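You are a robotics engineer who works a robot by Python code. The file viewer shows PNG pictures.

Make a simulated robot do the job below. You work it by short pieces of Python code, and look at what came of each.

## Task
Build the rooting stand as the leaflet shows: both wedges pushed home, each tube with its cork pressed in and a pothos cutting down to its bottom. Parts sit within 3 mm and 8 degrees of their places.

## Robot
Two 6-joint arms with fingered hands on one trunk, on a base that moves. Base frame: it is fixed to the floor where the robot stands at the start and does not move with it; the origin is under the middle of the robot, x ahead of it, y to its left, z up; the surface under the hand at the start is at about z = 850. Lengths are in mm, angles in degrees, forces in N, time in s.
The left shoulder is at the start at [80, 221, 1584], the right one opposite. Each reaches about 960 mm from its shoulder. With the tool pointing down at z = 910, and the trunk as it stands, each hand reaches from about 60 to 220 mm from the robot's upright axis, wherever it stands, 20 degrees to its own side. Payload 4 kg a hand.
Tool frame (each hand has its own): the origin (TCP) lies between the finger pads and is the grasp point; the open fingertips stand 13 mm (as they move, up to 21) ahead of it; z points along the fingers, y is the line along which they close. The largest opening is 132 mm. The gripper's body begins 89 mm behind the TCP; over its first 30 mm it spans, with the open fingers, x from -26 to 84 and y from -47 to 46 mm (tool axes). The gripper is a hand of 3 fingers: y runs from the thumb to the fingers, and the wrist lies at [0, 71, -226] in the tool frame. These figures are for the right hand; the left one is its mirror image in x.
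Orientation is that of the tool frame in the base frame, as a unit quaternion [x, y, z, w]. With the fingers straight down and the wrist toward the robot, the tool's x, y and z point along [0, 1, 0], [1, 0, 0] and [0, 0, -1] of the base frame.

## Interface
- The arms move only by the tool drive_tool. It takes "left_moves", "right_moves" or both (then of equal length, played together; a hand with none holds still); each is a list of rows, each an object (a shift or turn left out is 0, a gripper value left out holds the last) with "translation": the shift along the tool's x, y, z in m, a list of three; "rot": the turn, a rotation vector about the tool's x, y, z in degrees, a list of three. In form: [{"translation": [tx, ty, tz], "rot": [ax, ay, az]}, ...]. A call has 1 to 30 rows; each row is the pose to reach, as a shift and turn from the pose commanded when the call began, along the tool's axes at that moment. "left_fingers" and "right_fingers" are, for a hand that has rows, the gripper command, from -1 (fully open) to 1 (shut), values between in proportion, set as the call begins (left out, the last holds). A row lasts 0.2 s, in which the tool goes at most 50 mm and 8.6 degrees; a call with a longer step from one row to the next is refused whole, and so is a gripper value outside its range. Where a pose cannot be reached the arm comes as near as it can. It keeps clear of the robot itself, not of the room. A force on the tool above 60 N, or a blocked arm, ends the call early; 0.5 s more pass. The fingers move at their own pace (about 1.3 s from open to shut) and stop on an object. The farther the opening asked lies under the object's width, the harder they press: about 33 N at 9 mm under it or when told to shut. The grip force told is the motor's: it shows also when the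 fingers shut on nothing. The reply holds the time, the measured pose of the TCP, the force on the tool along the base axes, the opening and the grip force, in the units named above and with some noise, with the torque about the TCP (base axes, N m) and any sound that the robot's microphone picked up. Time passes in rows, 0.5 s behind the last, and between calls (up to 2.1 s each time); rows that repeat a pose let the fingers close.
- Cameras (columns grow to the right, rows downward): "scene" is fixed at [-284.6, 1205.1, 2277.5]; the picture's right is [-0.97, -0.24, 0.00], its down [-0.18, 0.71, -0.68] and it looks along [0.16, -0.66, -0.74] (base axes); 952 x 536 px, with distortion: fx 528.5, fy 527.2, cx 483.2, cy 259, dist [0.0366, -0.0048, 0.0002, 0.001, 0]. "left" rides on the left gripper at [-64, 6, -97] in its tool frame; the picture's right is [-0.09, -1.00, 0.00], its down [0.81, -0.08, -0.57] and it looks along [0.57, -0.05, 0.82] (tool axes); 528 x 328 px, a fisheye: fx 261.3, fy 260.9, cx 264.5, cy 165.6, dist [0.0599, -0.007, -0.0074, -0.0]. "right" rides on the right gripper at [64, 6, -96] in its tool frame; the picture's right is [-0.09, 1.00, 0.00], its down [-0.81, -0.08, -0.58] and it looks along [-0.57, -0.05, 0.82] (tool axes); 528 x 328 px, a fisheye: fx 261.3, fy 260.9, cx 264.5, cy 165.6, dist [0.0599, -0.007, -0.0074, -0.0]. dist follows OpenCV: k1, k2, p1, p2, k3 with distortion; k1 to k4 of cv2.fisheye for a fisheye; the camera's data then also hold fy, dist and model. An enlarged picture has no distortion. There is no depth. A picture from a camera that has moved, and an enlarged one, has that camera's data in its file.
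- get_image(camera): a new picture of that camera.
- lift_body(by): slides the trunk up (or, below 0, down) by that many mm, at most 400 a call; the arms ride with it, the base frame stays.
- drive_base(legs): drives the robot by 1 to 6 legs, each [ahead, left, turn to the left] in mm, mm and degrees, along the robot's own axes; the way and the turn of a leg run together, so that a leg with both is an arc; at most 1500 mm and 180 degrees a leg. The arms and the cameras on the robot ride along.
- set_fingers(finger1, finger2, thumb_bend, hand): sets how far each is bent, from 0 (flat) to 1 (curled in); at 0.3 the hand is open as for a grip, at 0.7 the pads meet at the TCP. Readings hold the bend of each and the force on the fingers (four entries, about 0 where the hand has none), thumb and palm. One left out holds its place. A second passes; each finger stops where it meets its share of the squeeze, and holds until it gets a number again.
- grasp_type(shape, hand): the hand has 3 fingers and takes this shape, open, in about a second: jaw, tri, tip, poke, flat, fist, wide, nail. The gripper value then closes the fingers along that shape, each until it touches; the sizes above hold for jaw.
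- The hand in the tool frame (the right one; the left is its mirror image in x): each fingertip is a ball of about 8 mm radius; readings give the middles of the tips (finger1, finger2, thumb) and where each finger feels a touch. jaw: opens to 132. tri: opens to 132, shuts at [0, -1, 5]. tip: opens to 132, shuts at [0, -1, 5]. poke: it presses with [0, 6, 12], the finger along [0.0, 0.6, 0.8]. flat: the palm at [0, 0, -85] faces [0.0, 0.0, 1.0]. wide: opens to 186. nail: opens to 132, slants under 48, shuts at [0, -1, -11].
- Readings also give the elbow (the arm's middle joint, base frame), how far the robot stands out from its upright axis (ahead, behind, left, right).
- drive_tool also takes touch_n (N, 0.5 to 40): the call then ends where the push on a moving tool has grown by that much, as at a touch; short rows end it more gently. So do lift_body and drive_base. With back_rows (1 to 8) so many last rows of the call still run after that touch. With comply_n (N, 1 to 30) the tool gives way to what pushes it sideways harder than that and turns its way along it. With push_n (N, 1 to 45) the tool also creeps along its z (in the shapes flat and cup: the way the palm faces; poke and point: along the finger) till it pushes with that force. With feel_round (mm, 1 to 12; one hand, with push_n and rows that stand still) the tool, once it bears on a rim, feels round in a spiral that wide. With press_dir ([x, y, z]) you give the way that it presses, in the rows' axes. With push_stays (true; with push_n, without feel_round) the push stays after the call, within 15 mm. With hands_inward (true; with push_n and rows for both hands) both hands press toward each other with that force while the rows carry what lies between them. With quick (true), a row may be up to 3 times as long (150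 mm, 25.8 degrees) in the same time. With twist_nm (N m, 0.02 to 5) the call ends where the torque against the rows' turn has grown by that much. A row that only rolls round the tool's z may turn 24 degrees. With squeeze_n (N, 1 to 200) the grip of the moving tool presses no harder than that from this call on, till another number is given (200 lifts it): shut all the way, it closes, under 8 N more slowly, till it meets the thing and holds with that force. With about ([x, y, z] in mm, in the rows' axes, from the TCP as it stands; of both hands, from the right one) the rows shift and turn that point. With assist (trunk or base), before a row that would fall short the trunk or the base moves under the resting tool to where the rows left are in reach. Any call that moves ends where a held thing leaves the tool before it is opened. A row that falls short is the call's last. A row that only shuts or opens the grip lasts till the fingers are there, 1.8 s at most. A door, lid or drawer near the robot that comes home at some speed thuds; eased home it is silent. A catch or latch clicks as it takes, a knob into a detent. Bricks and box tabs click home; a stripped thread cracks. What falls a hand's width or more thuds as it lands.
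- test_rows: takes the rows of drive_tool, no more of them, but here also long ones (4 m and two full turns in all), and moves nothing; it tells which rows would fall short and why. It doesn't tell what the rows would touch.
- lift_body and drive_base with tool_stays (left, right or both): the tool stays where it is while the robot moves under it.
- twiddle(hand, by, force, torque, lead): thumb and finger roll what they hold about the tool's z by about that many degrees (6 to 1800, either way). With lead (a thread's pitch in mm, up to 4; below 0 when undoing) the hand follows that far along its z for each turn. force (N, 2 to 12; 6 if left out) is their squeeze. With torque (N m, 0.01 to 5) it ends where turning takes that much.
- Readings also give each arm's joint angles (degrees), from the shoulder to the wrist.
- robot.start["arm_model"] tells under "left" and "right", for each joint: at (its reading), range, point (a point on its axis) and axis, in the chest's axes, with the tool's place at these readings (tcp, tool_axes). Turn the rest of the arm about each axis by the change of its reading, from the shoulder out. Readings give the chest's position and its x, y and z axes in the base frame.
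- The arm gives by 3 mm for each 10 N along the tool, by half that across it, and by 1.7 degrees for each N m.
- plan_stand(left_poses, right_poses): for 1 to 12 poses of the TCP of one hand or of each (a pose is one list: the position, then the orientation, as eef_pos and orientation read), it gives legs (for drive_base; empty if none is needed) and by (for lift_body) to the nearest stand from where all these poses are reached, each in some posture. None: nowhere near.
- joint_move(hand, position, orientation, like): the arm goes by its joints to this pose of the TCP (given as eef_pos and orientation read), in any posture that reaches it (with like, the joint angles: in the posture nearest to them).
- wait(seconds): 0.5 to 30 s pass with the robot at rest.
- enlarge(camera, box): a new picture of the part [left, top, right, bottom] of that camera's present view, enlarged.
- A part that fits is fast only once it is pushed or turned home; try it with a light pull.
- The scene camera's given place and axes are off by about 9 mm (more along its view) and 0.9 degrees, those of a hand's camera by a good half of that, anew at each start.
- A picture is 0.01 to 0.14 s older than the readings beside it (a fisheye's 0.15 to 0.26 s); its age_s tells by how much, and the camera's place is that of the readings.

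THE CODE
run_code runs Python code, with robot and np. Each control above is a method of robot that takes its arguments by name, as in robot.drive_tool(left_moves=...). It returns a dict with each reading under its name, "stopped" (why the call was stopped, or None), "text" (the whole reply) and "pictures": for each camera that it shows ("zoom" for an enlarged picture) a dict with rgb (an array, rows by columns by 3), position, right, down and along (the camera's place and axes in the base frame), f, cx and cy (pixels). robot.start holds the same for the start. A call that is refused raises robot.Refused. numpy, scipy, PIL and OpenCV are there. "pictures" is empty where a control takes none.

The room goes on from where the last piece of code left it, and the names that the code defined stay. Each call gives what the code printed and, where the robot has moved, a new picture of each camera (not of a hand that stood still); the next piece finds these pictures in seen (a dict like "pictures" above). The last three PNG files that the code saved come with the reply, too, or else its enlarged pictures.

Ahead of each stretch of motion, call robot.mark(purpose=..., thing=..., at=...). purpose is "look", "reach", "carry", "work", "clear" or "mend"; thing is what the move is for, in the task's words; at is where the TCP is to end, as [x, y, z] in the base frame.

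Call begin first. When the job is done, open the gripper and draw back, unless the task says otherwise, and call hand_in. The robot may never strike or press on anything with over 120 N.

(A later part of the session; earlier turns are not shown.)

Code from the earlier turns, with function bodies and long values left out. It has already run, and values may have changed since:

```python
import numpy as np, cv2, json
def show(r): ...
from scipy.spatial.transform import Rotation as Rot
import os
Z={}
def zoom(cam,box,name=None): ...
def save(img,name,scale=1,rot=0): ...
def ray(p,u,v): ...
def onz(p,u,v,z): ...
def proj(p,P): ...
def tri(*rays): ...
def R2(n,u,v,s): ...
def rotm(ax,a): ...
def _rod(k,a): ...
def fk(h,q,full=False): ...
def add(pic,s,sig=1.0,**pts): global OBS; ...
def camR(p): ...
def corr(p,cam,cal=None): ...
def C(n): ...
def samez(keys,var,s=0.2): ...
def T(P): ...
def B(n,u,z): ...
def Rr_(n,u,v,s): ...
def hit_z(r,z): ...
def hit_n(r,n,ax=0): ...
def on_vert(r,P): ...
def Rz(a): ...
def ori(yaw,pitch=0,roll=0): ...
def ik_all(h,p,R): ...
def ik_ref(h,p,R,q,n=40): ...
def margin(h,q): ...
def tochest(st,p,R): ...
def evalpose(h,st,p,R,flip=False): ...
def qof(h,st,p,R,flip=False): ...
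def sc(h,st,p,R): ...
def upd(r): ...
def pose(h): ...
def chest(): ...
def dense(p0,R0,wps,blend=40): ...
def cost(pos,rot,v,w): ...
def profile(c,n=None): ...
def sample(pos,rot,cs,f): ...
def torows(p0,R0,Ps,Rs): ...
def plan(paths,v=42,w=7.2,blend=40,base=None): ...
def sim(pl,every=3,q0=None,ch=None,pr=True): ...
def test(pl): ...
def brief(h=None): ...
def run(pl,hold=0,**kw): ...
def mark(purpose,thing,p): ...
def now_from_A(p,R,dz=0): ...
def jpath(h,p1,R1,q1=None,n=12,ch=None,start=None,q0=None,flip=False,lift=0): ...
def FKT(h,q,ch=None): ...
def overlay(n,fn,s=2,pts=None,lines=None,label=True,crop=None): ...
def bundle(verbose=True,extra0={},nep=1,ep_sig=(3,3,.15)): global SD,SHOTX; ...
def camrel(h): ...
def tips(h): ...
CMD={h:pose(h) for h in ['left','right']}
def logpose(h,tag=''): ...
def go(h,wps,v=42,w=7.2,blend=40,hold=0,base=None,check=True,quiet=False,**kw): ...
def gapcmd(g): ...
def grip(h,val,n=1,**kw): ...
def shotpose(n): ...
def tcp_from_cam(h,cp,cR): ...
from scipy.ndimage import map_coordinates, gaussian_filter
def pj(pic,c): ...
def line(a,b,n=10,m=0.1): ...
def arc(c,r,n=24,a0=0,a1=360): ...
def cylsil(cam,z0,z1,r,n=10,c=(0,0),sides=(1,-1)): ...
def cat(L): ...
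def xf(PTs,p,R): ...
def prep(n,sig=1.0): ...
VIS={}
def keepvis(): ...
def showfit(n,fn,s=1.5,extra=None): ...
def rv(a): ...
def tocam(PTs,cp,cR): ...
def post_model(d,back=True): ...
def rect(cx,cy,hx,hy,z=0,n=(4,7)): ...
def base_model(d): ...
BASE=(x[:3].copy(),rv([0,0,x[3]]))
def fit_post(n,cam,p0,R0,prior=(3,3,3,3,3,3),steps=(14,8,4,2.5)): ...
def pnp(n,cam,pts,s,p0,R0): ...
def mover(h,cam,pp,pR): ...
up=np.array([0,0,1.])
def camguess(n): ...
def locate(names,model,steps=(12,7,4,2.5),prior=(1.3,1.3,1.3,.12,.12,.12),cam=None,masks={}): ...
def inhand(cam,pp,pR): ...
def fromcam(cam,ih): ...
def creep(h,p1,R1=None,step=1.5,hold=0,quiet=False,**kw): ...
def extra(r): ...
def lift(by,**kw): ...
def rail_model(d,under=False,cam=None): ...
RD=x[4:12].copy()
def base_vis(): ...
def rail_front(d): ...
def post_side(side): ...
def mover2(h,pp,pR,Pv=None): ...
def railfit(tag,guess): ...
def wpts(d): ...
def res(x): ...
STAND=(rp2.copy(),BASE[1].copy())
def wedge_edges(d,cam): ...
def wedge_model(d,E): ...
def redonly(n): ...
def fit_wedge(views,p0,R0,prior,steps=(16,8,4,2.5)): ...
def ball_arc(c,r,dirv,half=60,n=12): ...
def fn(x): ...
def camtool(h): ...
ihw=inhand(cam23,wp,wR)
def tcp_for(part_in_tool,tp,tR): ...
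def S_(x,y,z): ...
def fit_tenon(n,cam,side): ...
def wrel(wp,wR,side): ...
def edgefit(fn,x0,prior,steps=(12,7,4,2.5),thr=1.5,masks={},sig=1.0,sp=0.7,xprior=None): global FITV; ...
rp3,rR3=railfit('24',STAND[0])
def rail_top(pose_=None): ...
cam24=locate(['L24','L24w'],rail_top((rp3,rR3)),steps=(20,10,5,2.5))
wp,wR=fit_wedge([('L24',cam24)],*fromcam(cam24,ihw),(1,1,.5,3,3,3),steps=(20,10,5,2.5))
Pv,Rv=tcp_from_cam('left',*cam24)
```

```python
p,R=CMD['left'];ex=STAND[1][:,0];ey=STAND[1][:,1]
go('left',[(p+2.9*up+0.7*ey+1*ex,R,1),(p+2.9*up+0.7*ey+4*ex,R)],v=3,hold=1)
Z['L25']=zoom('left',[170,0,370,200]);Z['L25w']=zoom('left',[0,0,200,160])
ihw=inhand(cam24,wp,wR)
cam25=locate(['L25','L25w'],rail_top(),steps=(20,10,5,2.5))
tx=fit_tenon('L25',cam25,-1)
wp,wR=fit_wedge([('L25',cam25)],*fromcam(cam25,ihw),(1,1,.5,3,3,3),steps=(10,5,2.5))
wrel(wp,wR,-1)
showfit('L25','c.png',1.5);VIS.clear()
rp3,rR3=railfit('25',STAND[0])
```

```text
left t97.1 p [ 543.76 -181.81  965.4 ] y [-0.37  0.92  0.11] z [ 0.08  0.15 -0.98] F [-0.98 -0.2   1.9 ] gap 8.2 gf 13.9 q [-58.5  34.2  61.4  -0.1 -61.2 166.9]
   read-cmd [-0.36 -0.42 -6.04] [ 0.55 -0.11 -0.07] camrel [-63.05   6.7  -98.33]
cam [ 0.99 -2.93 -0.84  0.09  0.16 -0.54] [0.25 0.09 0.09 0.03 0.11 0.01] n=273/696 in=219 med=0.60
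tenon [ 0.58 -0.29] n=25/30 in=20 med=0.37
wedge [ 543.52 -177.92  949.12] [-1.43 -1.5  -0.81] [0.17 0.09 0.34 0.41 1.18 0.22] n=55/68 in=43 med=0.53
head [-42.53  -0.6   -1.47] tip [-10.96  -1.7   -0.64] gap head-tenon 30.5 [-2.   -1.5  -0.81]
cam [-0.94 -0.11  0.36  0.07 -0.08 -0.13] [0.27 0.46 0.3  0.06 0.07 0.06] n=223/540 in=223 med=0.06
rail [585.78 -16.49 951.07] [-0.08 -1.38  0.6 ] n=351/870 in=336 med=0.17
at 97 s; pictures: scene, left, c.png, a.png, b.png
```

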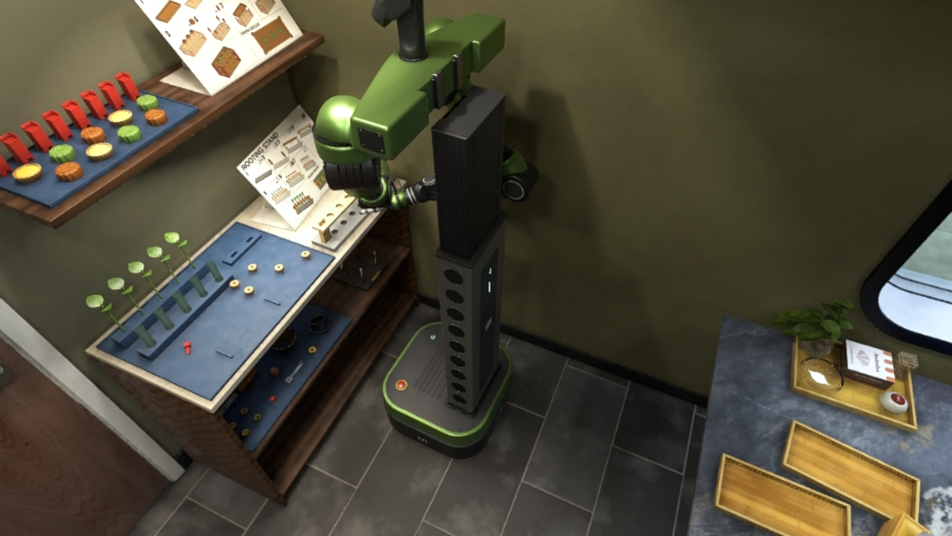

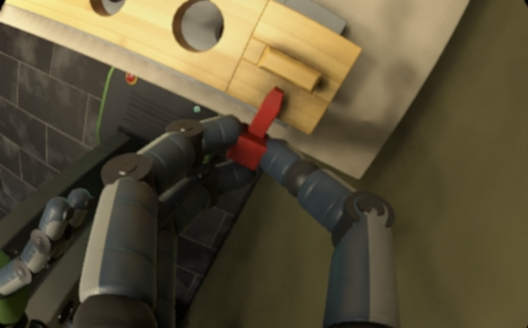

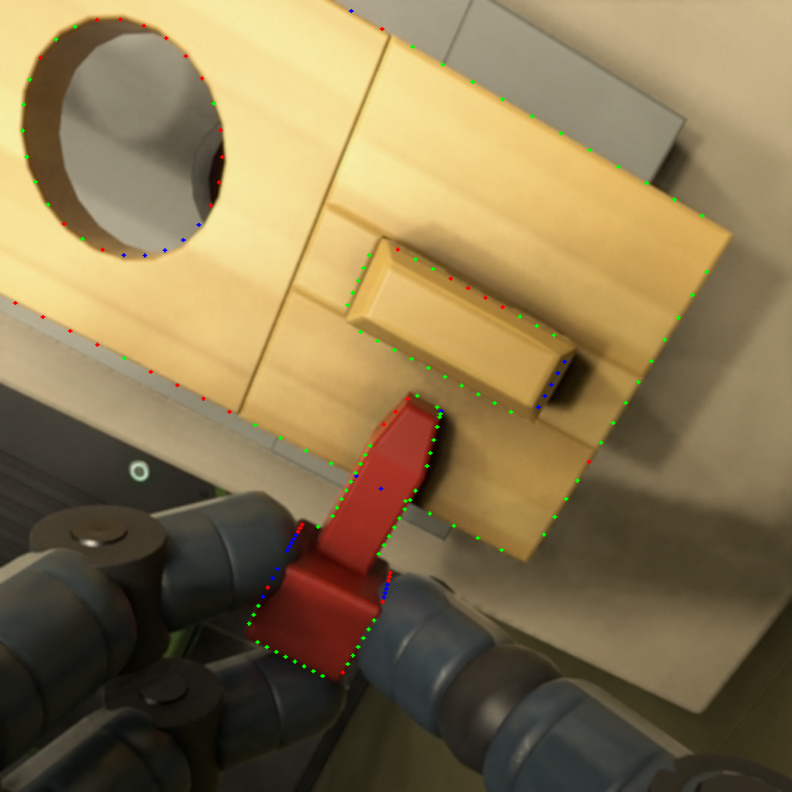

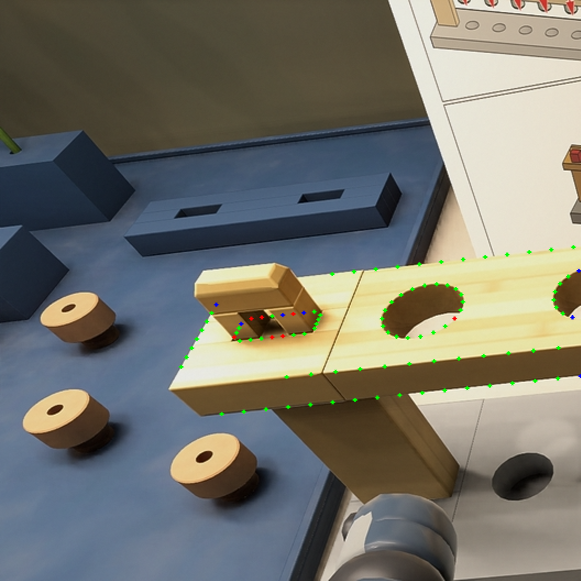

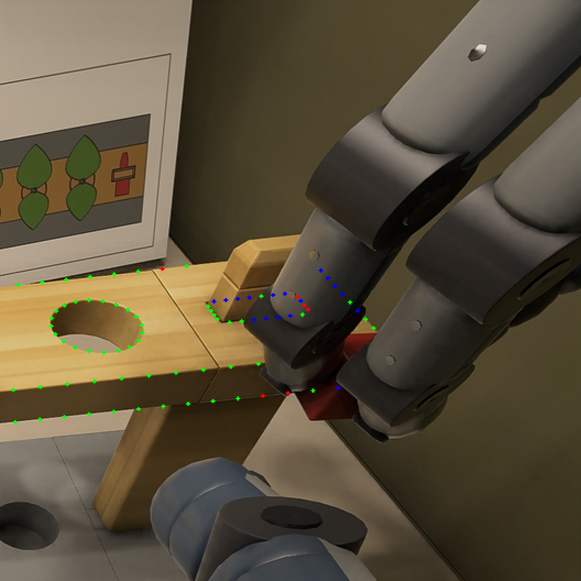

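```python
p,R=CMD['left']
print(chest()[0])
go('left',[(p+2.6*up-2.5*ex,R)],v=3,hold=3)
print(chest()[0])
Z['L26']=zoom('left',[170,0,370,200]);Z['L26w']=zoom('left',[0,0,200,160])
rp3,rR3=railfit('26',STAND[0])
cam26=locate(['L26','L26w'],rail_top((rp3,rR3)),steps=(20,10,5,2.5))
wp,wR=fit_wedge([('L26',cam26)],*fromcam(cam26,ihw),(1,1,.5,3,3,3),steps=(10,5,2.5))
def wrel(wp,wR,side,RP=None):
    RP=RP or STAND;o=np.array([0,side*160.4,0]);a=RP[1].T@(wp-RP[0])-o;b=RP[1].T@(wp+wR@[31.6,0,0]-RP[0])-o
    print('head',a,'tip',b,'gap head-tenon %.1f'%(-5-a[0]-7.04),Rot.from_matrix(RP[1].T@wR).as_euler('ZYX',degrees=True))
wrel(wp,wR,-1,(rp3,rR3));print(tcp_from_cam('left',*cam26)[0],CMD['left'][0])
showfit('L26','a.png',1.5);VIS.clear()
```

```text
[ 111.    127.96 1489.5 ]
left t98.3 p [ 541.94 -181.87  968.5 ] y [-0.37  0.92  0.11] z [ 0.08  0.15 -0.98] F [-0.29 -1.59 -0.3 ] gap 8.1 gf 14.1 q [-58.6  34.   62.1  -0.2 -61.7 167. ]
   read-cmd [ 0.32 -0.46 -5.54] [ 0.55 -0.11 -0.07] camrel [-63.62   6.99 -96.6 ]
[ 111.19  128.   1489.5 ]
cam [-0.9  -0.1   0.34  0.07 -0.09 -0.13] [0.27 0.46 0.29 0.06 0.07 0.06] n=224/540 in=224 med=0.07
rail [584.68 -16.54 950.56] [-0.02  0.13  0.12] n=353/870 in=331 med=0.18
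cam [ 3.85 -1.56  0.3  -0.04  0.01 -0.02] [0.25 0.08 0.09 0.03 0.11 0.01] n=287/696 in=250 med=0.37
wedge [ 544.95 -176.8   951.58] [-0.31 -0.67 -0.82] [0.15 0.08 0.34 0.37 1.14 0.19] n=54/68 in=46 med=0.35
head [-41.66   0.62   0.89] tip [-10.07   0.07   1.33] gap head-tenon 29.6 [-1.  -0.8 -0.8]
[ 543.06 -180.95  966.8 ] [ 541.62 -181.41  974.04]
at 98 s; pictures: scene, b.png, a.png
```

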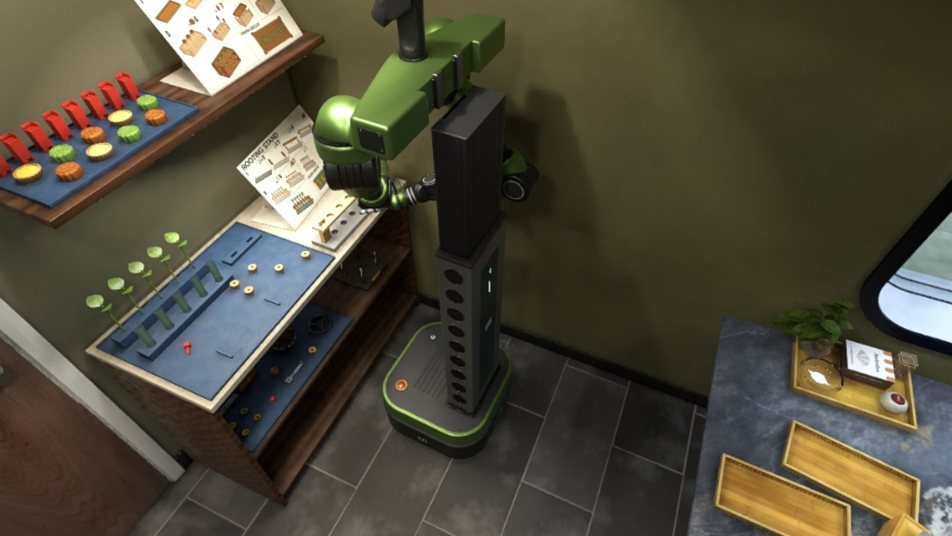

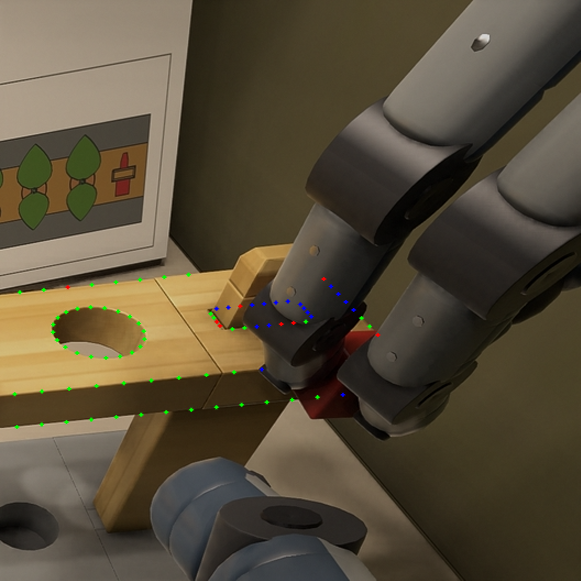

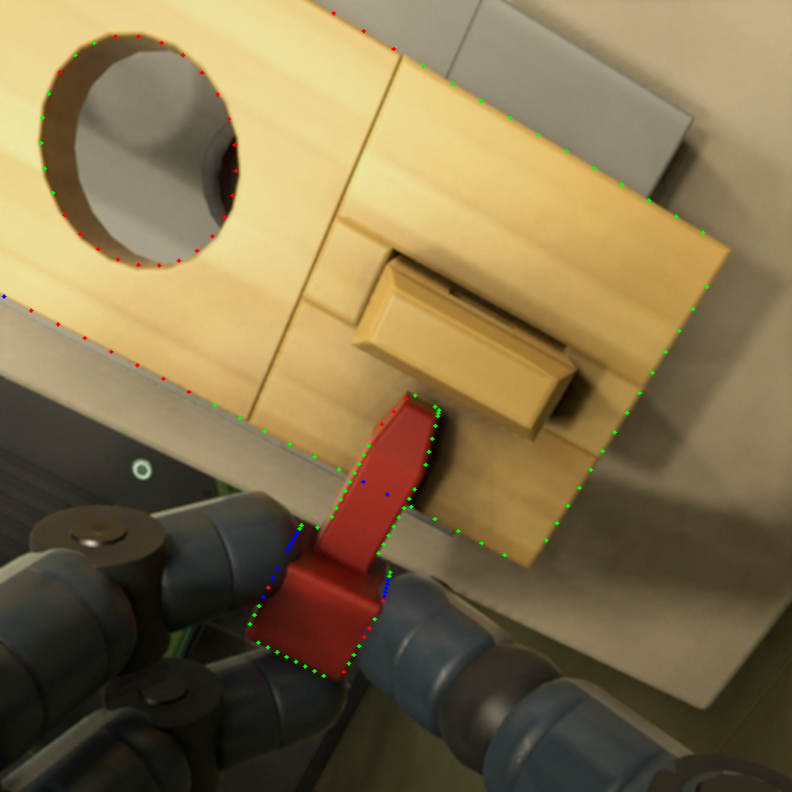

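```python
p,R=CMD['left']
mark('work','first wedge',p+19*ex)
r=creep('left',p+19.5*ex-0.6*up,step=1.2,touch_n=3,hold=1)
def wedge_look(tag,side,ihw,box=[170,0,370,200],wide=[0,0,200,160]):
    a,b='L%s'%tag,'L%sw'%tag
    Z[a]=zoom('left',box);Z[b]=zoom('left',wide)
    RP=railfit(tag,STAND[0])
    cam=locate([a,b],rail_top(RP),steps=(20,10,5,2.5))
    wp,wR=fit_wedge([(a,cam)],*fromcam(cam,ihw),(1,1,.5,3,3,3),steps=(14,8,4,2.5));wrel(wp,wR,side,RP)
    showfit(a,'c.png',1.4);VIS.clear();os.remove('a.png' if side<0 else 'b.png')
    return cam,wp,wR,RP
cam27,wp,wR,RP=wedge_look('27',-1,ihw)
```

```text
>> ["stopped in row 17 (left hand): the force on the tool changed by as much as was asked; the commanded pose now lies on the row's line, as far along as the tool got"]
left t102.2 p [ 555.61 -181.36  969.8 ] y [-0.37  0.92  0.11] z [ 0.08  0.15 -0.98] F [-1.37  0.23  2.2 ] gap 8.6 gf 13.7 q [-57.3  35.8  59.2   0.7 -60.5 165.5]
   moved [13.67  0.51  1.3 ] asked [19.5   0.19 -0.6 ] M [-0.03 -0.02  0.02]
cam [-1.06 -0.19  0.4   0.08 -0.09 -0.12] [0.27 0.46 0.3  0.06 0.07 0.06] n=223/540 in=223 med=0.08
rail [582.99 -16.87 952.56] [-0.36  0.47 -3.05] n=196/870 in=108 med=0.79
cam [-1.25 -1.21  1.47 -0.12 -0.01 -0.57] [0.26 0.16 0.18 0.05 0.11 0.03] n=158/696 in=88 med=0.83
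wedge [ 554.72 -177.16  953.73] [-1.51 -0.66 -1.43] [0.26 0.11 0.43 0.45 1.17 0.3 ] n=45/68 in=31 med=0.33
head [-21.3   -0.96  -0.04] tip [10.29 -0.43  0.58] gap head-tenon 9.3 [ 0.97 -1.13 -1.06]
at 102 s; pictures: scene, left, b.png, c.png
```

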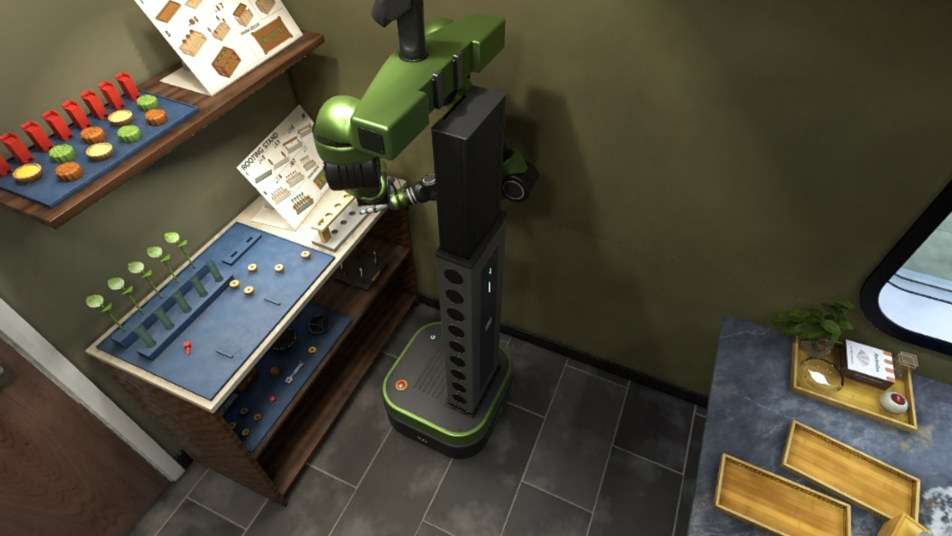

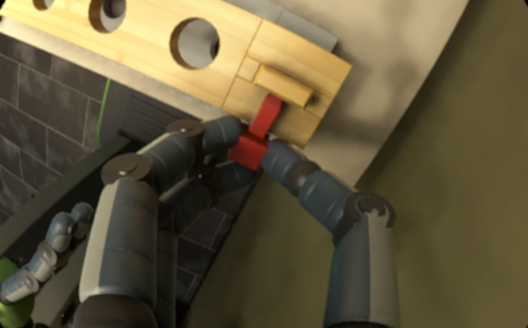

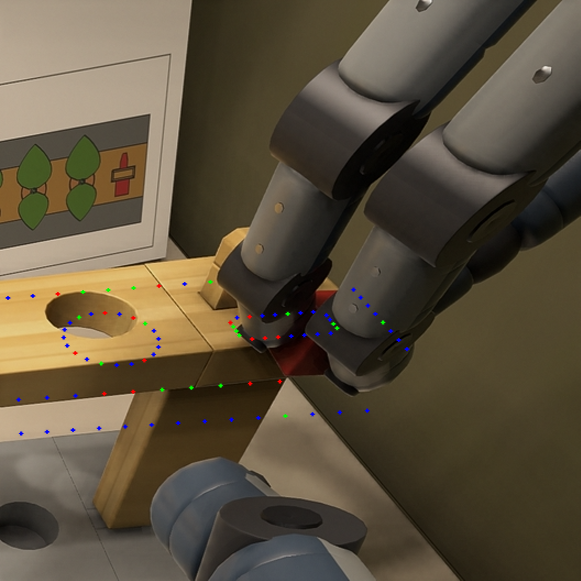

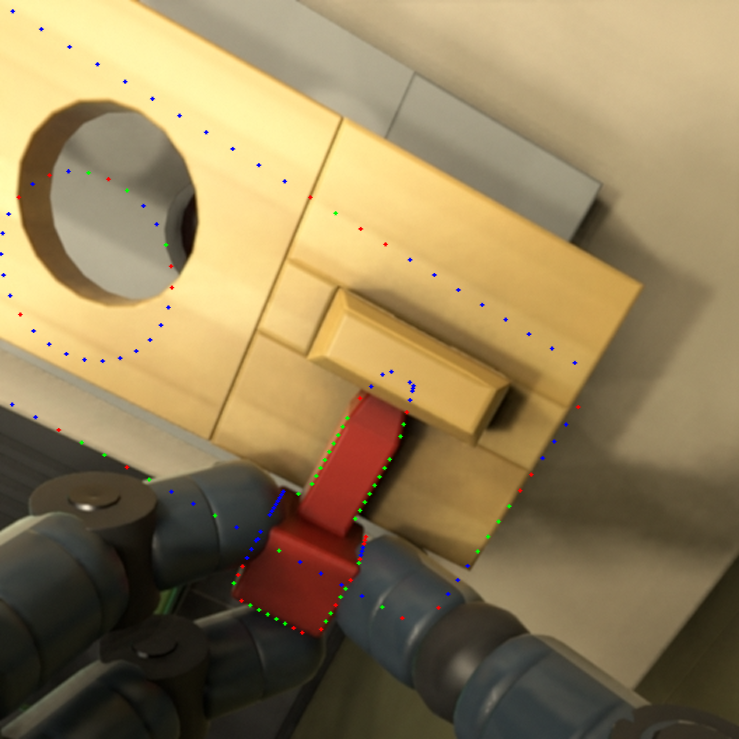

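```python
def railfit2(tag,guess,gR,prior=(3,2,1.5,1,3,1.5),steps=(20,12,6,3,2),new=True,show=True):
    if new: Z['R%sl'%tag]=zoom('right',[50,20,190,160]);Z['R%sr'%tag]=zoom('right',[360,0,480,130]);Z['R%sm'%tag]=zoom('right',[140,0,400,190])
    RN=['R%s%s'%(tag,s) for s in 'lrm'];cam=locate(RN,base_vis());VIS.clear()
    def fn(x): return {n:tocam(xf(rail_front(RD),guess+x[:3],rv(x[3:])@gR),*cam) for n in RN}
    x,sd,info=edgefit(fn,np.zeros(6),prior,steps=steps);keepvis();R=rv(x[3:])@gR;print('rail',guess+x[:3],np.degrees(Rot.from_matrix(R@BASE[1].T).as_rotvec()),info)
    if show: showfit(RN[0],'a.png',1.1);showfit(RN[1],'b.png',1.1)
    VIS.clear();global camR;camR=cam
    return guess+x[:3],R
RP=railfit2('27',STAND[0]+[5,0,0],rv([0,3,1])@STAND[1],new=False)
cam27=locate(['L27','L27w'],rail_top(RP),steps=(20,10,5,2.5))
wp,wR=fit_wedge([('L27',cam27)],*fromcam(cam27,ihw),(1,1,.5,3,3,3),steps=(14,8,4,2.5));wrel(wp,wR,-1,RP)
showfit('L27','c.png',1.4);VIS.clear()
```

```text
cam [-1.06 -0.19  0.4   0.08 -0.09 -0.12] [0.27 0.46 0.3  0.06 0.07 0.06] n=223/540 in=223 med=0.08
rail [591.23 -16.45 951.4 ] [-0.09  1.77  0.65] n=357/870 in=344 med=0.19
Traceback (most recent call last):
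  File "code35", line 5, in locate
    cp,cR=camguess(names[0]) if cam is None else cam
          ~~~~~~~~^^^^^^^^^^
  File "code35", line 2, in camguess
    q=C(n);return RT.T@q['position'],RT.T@camR(q)
  File "code10", line 18, in C
    def C(n): return corr(Z[n],CAMOF[n[0]])
                     ~~~~^^^^^^^^^^^^^^^^^^
  File "code10", line 15, in corr
    R=camR(p);q=dict(p);Rn=R@Rot.from_rotvec(np.radians(cal[3:])).as_matrix()
TypeError: 'tuple' object is not callable
at 102 s; pictures: a.png, b.png
```

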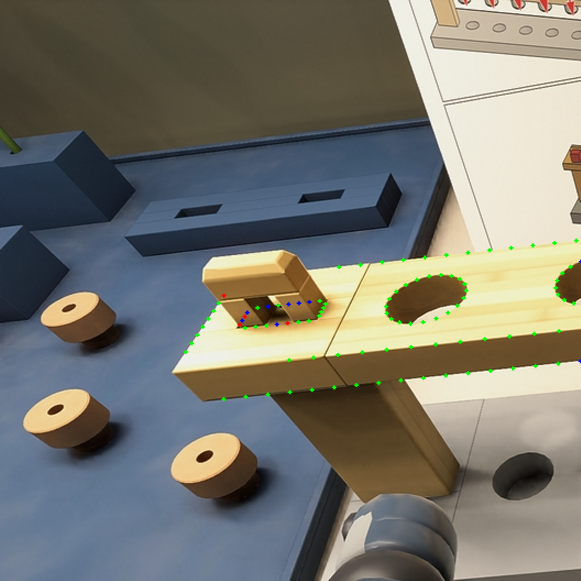

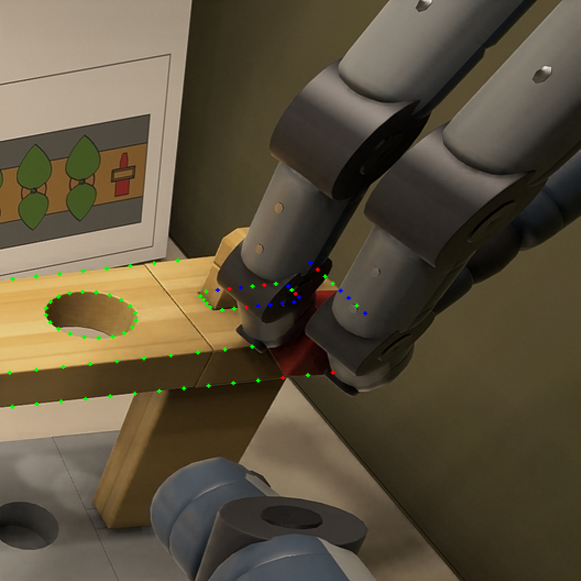

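```python
camRight=camR
def camR(p):
    M=np.array([p['right'],p['down'],p['along']],float).T
    U,_,Vt=np.linalg.svd(M);return U@Vt
def railfit2(tag,guess,gR,prior=(3,2,1.5,1,3,1.5),steps=(20,12,6,3,2),new=True,show=True):
    global camRight
    if new: Z['R%sl'%tag]=zoom('right',[50,20,190,160]);Z['R%sr'%tag]=zoom('right',[360,0,480,130]);Z['R%sm'%tag]=zoom('right',[140,0,400,190])
    RN=['R%s%s'%(tag,s) for s in 'lrm'];cam=locate(RN,base_vis());VIS.clear()
    def fn(x): return {n:tocam(xf(rail_front(RD),guess+x[:3],rv(x[3:])@gR),*cam) for n in RN}
    x,sd,info=edgefit(fn,np.zeros(6),prior,steps=steps);keepvis();R=rv(x[3:])@gR;print('rail',guess+x[:3],np.degrees(Rot.from_matrix(R@BASE[1].T).as_rotvec()),info)
    if show: showfit(RN[0],'a.png',1.1);showfit(RN[1],'b.png',1.1)
    VIS.clear();camRight=cam
    return guess+x[:3],R
cam27=locate(['L27','L27w'],rail_top(RP),steps=(20,10,5,2.5))
wp,wR=fit_wedge([('L27',cam27)],*fromcam(cam27,ihw),(1,1,.5,3,3,3),steps=(14,8,4,2.5));wrel(wp,wR,-1,RP)
showfit('L27','c.png',1.4);VIS.clear()
Z['R27e']=zoom('right',[70,50,140,120]);save(Z['R27e'],'a.png',1.5)
Z['L27e']=zoom('left',[240,50,330,140]);save(Z['L27e'],'b.png',1.5)
```

```text
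cam [ 5.28 -0.98  0.43 -0.04  0.03 -0.11] [0.24 0.08 0.1  0.03 0.1  0.01] n=297/696 in=265 med=0.41
wedge [ 561.22 -177.2   952.73] [-1.05 -0.62 -1.35] [0.26 0.11 0.43 0.45 1.17 0.3 ] n=45/68 in=31 med=0.33
head [-33.45   0.32   0.12] tip [-1.91 -0.93  1.43] gap head-tenon 21.4 [-2.27 -2.39 -1.22]
at 102 s; pictures: c.png, a.png, b.png
```

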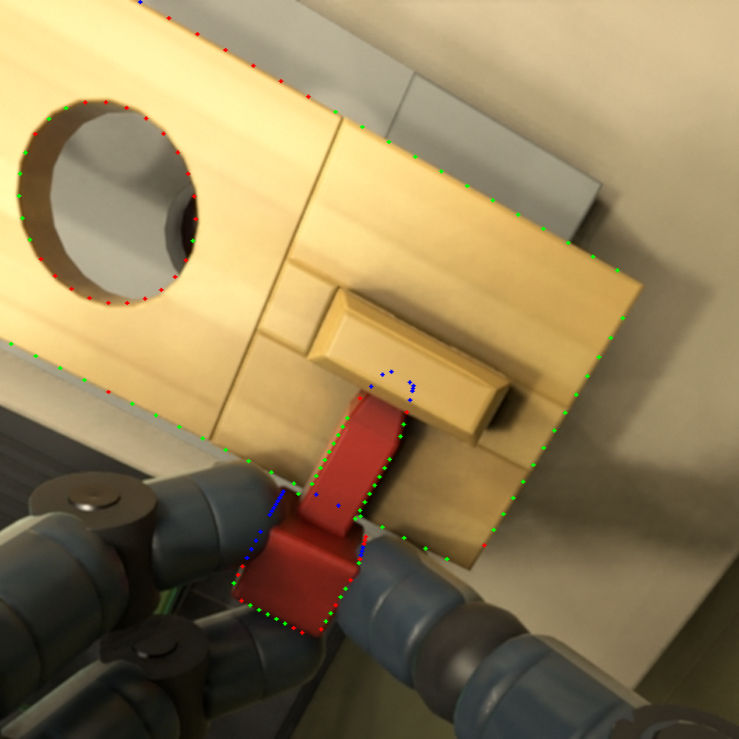

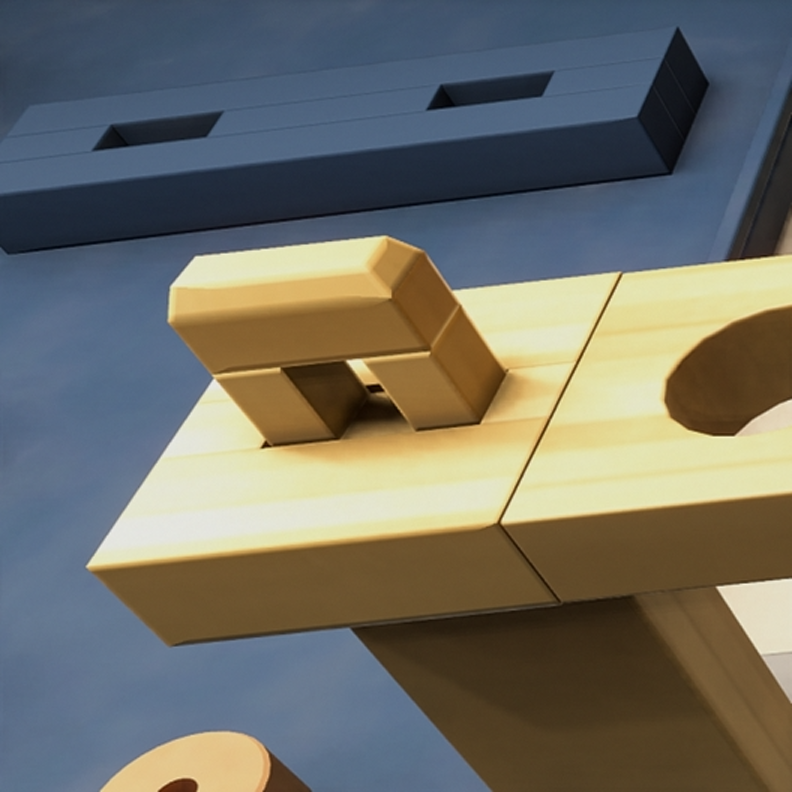

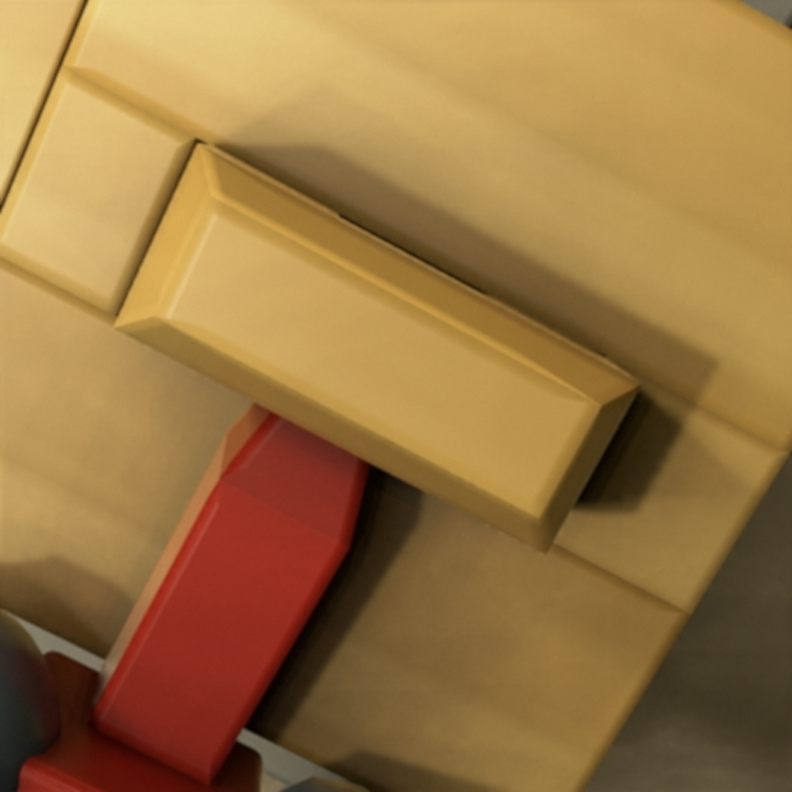

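```python
logpose('right')
Pvr,Rvr=tcp_from_cam('right',*camRight);print('right tcp by vision',Pvr,'read',pose('right')[0],'cmd',CMD['right'][0],camtool('right')[0])
CMD['right']=(Pvr.copy(),CMD['right'][1])
Rs_=ori(0.6,0,88)
ps=RP[0]+RP[1]@np.array([-3,-28,-5.85])-Rs_@np.array([0,0.5,4.3])-[0,0,0.5];print(ps)
W=[((490,-42,955),ori(0.6,0,88),30),(ps-[42,0,-1.5],Rs_)]
pl=plan({'right':W},base=CMD);sim(pl,2);test(pl)
pl=plan({'right':W+[(ps,Rs_)]},base=CMD);test(pl)
```

```text
read-cmd [ 1.4  -2.88 -2.5 ] [0.09 0.01 0.06] camrel [ 63.18   3.87 -97.13]
right tcp by vision [460.68 -21.45 986.22] read [462.67 -22.49 985.9 ] cmd [461.28 -19.61 988.4 ] [ 61.92  -1.27 -98.14]
[584.34 -44.56 944.83]
r 0 [462 -22 985] q [ -2 -47 120  81 -38   8] m18 e0.0 dq3 el [ -64 -100 1207] wr [ 253  -91 1072]
r 2 [466 -25 981] q [ -7 -47 121  69 -33  10] m19 e0.0 dq7 el [ -60 -122 1204] wr [ 256  -84 1073]
r 4 [470 -28 976] q [-13 -46 120  51 -27  16] m19 e0.0 dq9 el [ -52 -146 1201] wr [ 259  -76 1072]
r 6 [474 -31 972] q [-18 -45 119  27 -24  29] m20 e0.0 dq12 el [ -41 -167 1197] wr [ 262  -68 1068]
r 8 [479 -34 967] q [-23 -44 118   2 -25  43] m21 e0.0 dq12 el [ -29 -184 1193] wr [ 264  -60 1061]
r 10 [483 -37 962] q [-27 -43 116 -19 -28  53] m23 e0.0 dq9 el [ -17 -196 1188] wr [ 265  -52 1052]
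r 12 [488 -40 957] q [-30 -42 113 -35 -32  57] m24 e0.0 dq7 el [  -5 -202 1183] wr [ 266  -47 1040]
r 14 [532 -44 948] q [-21 -35 108 -30 -31  40] m30 e0.0 dq10 el [  12 -158 1161] wr [ 309  -46 1027]
r 15 [542 -45 946] q [-19 -34 108 -28 -30  37] m32 e0.0 dq3 el [  18 -150 1156] wr [ 319  -47 1025]
right rows 16 min margin 18.7 max step 12.8
every row is in reach
right fingertips at the last pose, as now bent (base frame): [[535.0, -140.0, 1021.0], [531.0, -163.0, 1021.0], [527.0, -151.0, 872.0]]
every row is in reach
right fingertips at the last pose, as now bent (base frame): [[576.0, -148.0, 1019.0], [572.0, -172.0, 1019.0], [568.0, -159.0, 870.0]]
at 102 s; pictures: scene
```

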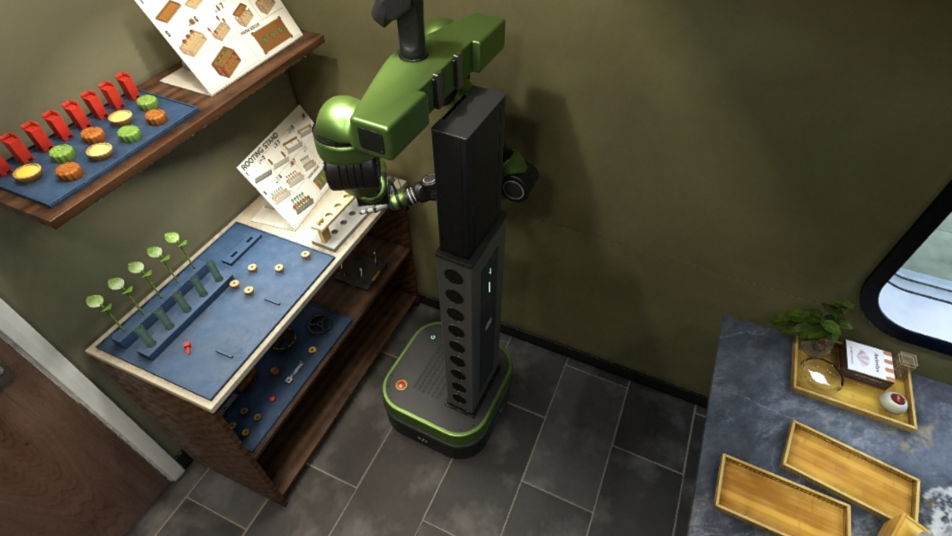

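```python
mark('reach','rail, to steady it',ps)
go('right',W,fingers=gapcmd(42),hold=1);brief('left')
Z['R28']=zoom('right',[100,0,430,328]);save(Z['R28'],'a.png',1.5)
```

```text
right t106.7 p [545.08 -43.62 946.7 ] y [0.03 0.   1.  ] z [ 1.    0.01 -0.03] F [ 0.69  0.14 -0.5 ] gap 42.1 gf 0.0 q [-19.2 -34.3 107.8 -28.2 -30.   37.2]
   read-cmd [2.74 0.94 0.37] [-0.12 -0.11  0.07] camrel [ 66.05   4.71 -97.92]
left t106.7 p [ 555.31 -181.42  969.6 ] y [-0.37  0.92  0.11] z [ 0.08  0.15 -0.98] F [-1.47 -0.3   4.1 ] gap 8.1 gf 13.9 q [-57.3  35.7  59.4   0.7 -60.5 165.5]
at 107 s; pictures: scene, right, a.png
```

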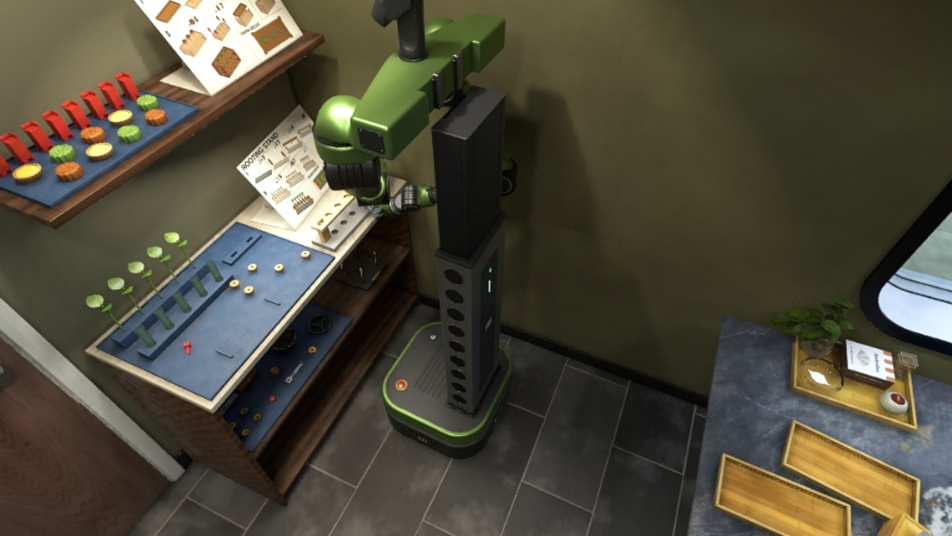

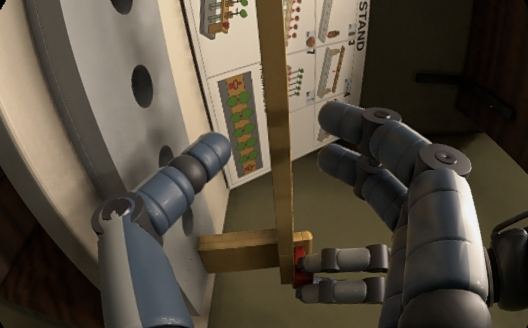

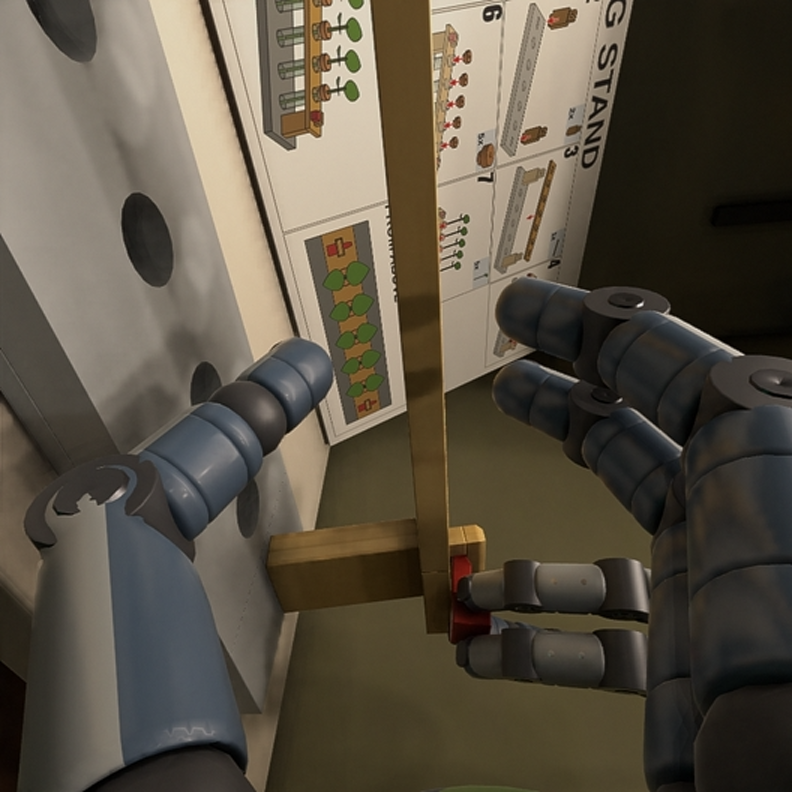

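```python
go('right',[(ps+[-2,-0.7,0.3],Rs_)],v=14,fingers=gapcmd(30))
grip('right',1.0,n=2,squeeze_n=24);brief('left')
Z['R29']=zoom('right',[240,225,340,325]);save(Z['R29'],'a.png',1.5,1)
Z['L29']=zoom('left',[170,0,370,200]);save(Z['L29'],'b.png',1.2)
```

```text
right t108.1 p [583.46 -44.25 945.7 ] y [0.04 0.   1.  ] z [ 1.    0.02 -0.04] F [-0.69 -0.65  0.  ] gap 29.8 gf 0.1 q [-14.6 -28.8 104.9 -20.7 -30.6  27.3]
   read-cmd [1.12 1.01 0.57] [-0.07  0.06  0.36] camrel [ 65.41   6.07 -95.  ]
right t109.9 p [586.34 -43.87 945.2 ] y [0.03 0.   1.  ] z [ 1.    0.02 -0.03] F [-0.2   0.47  0.6 ] gap 10.0 gf 22.9 q [-14.7 -28.8 104.9 -20.8 -30.5  27.3]
   tips [[12.4, 14.0, 4.6], [-12.4, 14.2, 5.1], [-0.2, -8.7, 3.1]] ff [11.4, 11.0, 0.0, 0.0, 21.6, 0.0] [('left_touch', [[-9.8, 9.5, 3.9], [5.4, 2.8, 3.1], [-2.9, -6.2, 4.1]]), ('right_touch', [[11.4, 9.2, 4.6], [-12.5, 8.9, 5.2], [-0.1, -3.0, 2.7]])]
left t109.9 p [ 555.41 -181.4   969.8 ] y [-0.37  0.93  0.11] z [ 0.08  0.15 -0.99] F [-1.08 -0.22  4.1 ] gap 8.1 gf 14.1 q [-57.3  35.7  59.4   0.7 -60.5 165.5]
at 110 s; pictures: scene, right, a.png, b.png
```

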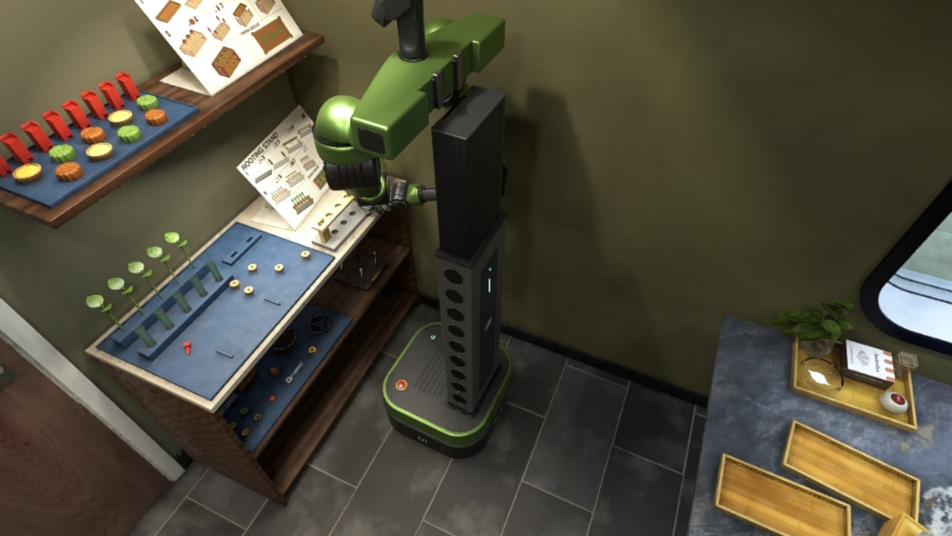

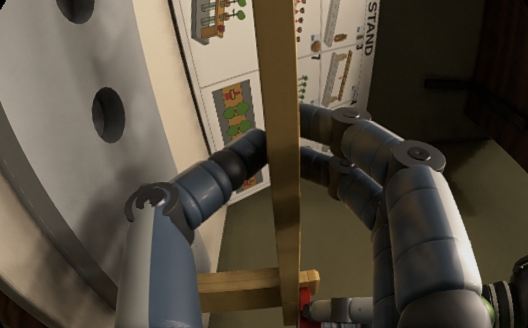

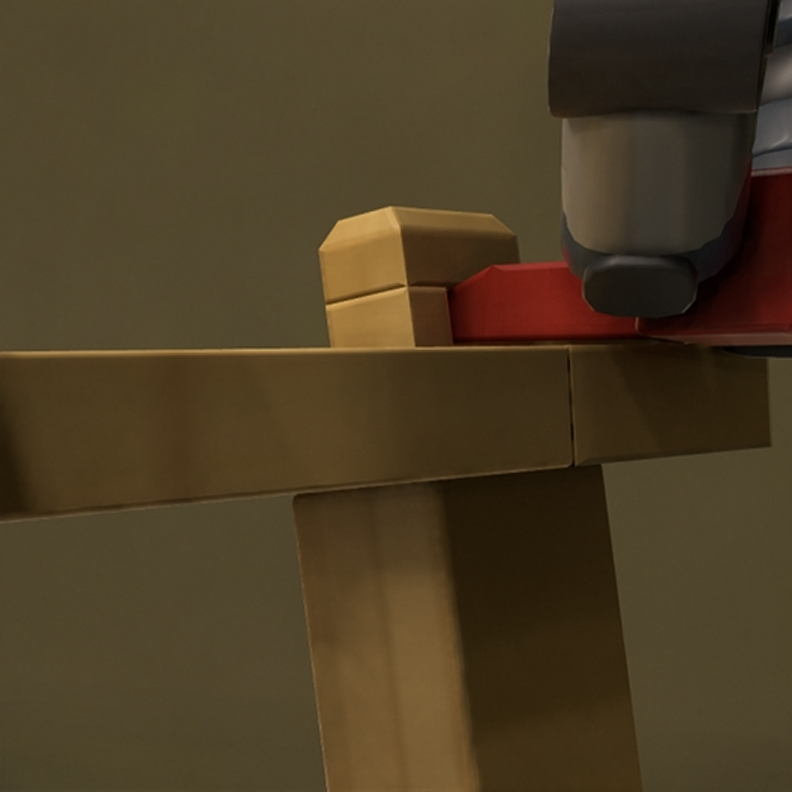

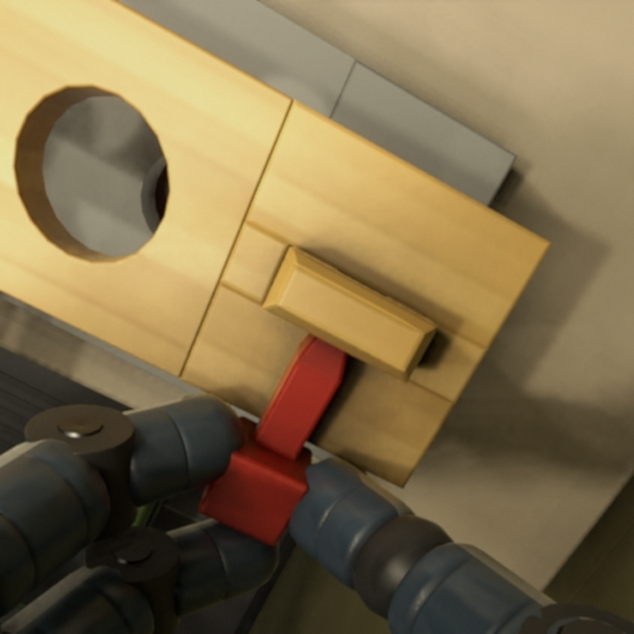

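```python
def go2(tl,tr,v=3,w=2,hold=1,**kw):
    pl=plan({'left':tl,'right':tr},v,w,base=CMD);r=run(pl,hold=hold,**kw)
    for h in pl: CMD[h]=(pl[h][2][-1],pl[h][3][-1]) if not r['stopped'] else (pose(h)[0],CMD[h][1])
    brief();return r
mark('work','rail and first wedge',CMD['left'][0]-8.5*ex)
pl_,Rl=CMD['left'];pr_,Rr_2=CMD['right']
go2([(pl_-8.8*ex,Rl)],[(pr_-7.2*ex-1.0*up,rv([0,0,-0.6])@Rr_2)],v=2.5,hold=2)
Z['R30']=zoom('right',[240,225,340,325]);save(Z['R30'],'a.png',1.5,1)
Z['L30']=zoom('left',[170,0,370,200]);Z['L30w']=zoom('left',[0,0,200,160]);save(Z['L30'],'b.png',1.2)
Z['R30w']=zoom('right',[30,0,330,328])
```

```text
left t111.6 p [ 548.61 -182.57  968.1 ] y [-0.37  0.92  0.11] z [ 0.08  0.15 -0.99] F [ 0.02 -0.61  2.4 ] gap 7.8 gf 13.9 q [-58.   34.7  60.8   0.2 -61.  166.4]
right t111.6 p [578.97 -44.24 945.6 ] y [ 0.03 -0.    1.  ] z [ 1.    0.   -0.03] F [1.84 0.98 2.3 ] gap 10.0 gf 23.8 q [-16.5 -29.6 105.1 -24.9 -30.7  32.9]
at 112 s; pictures: scene, right, left, a.png, b.png
```

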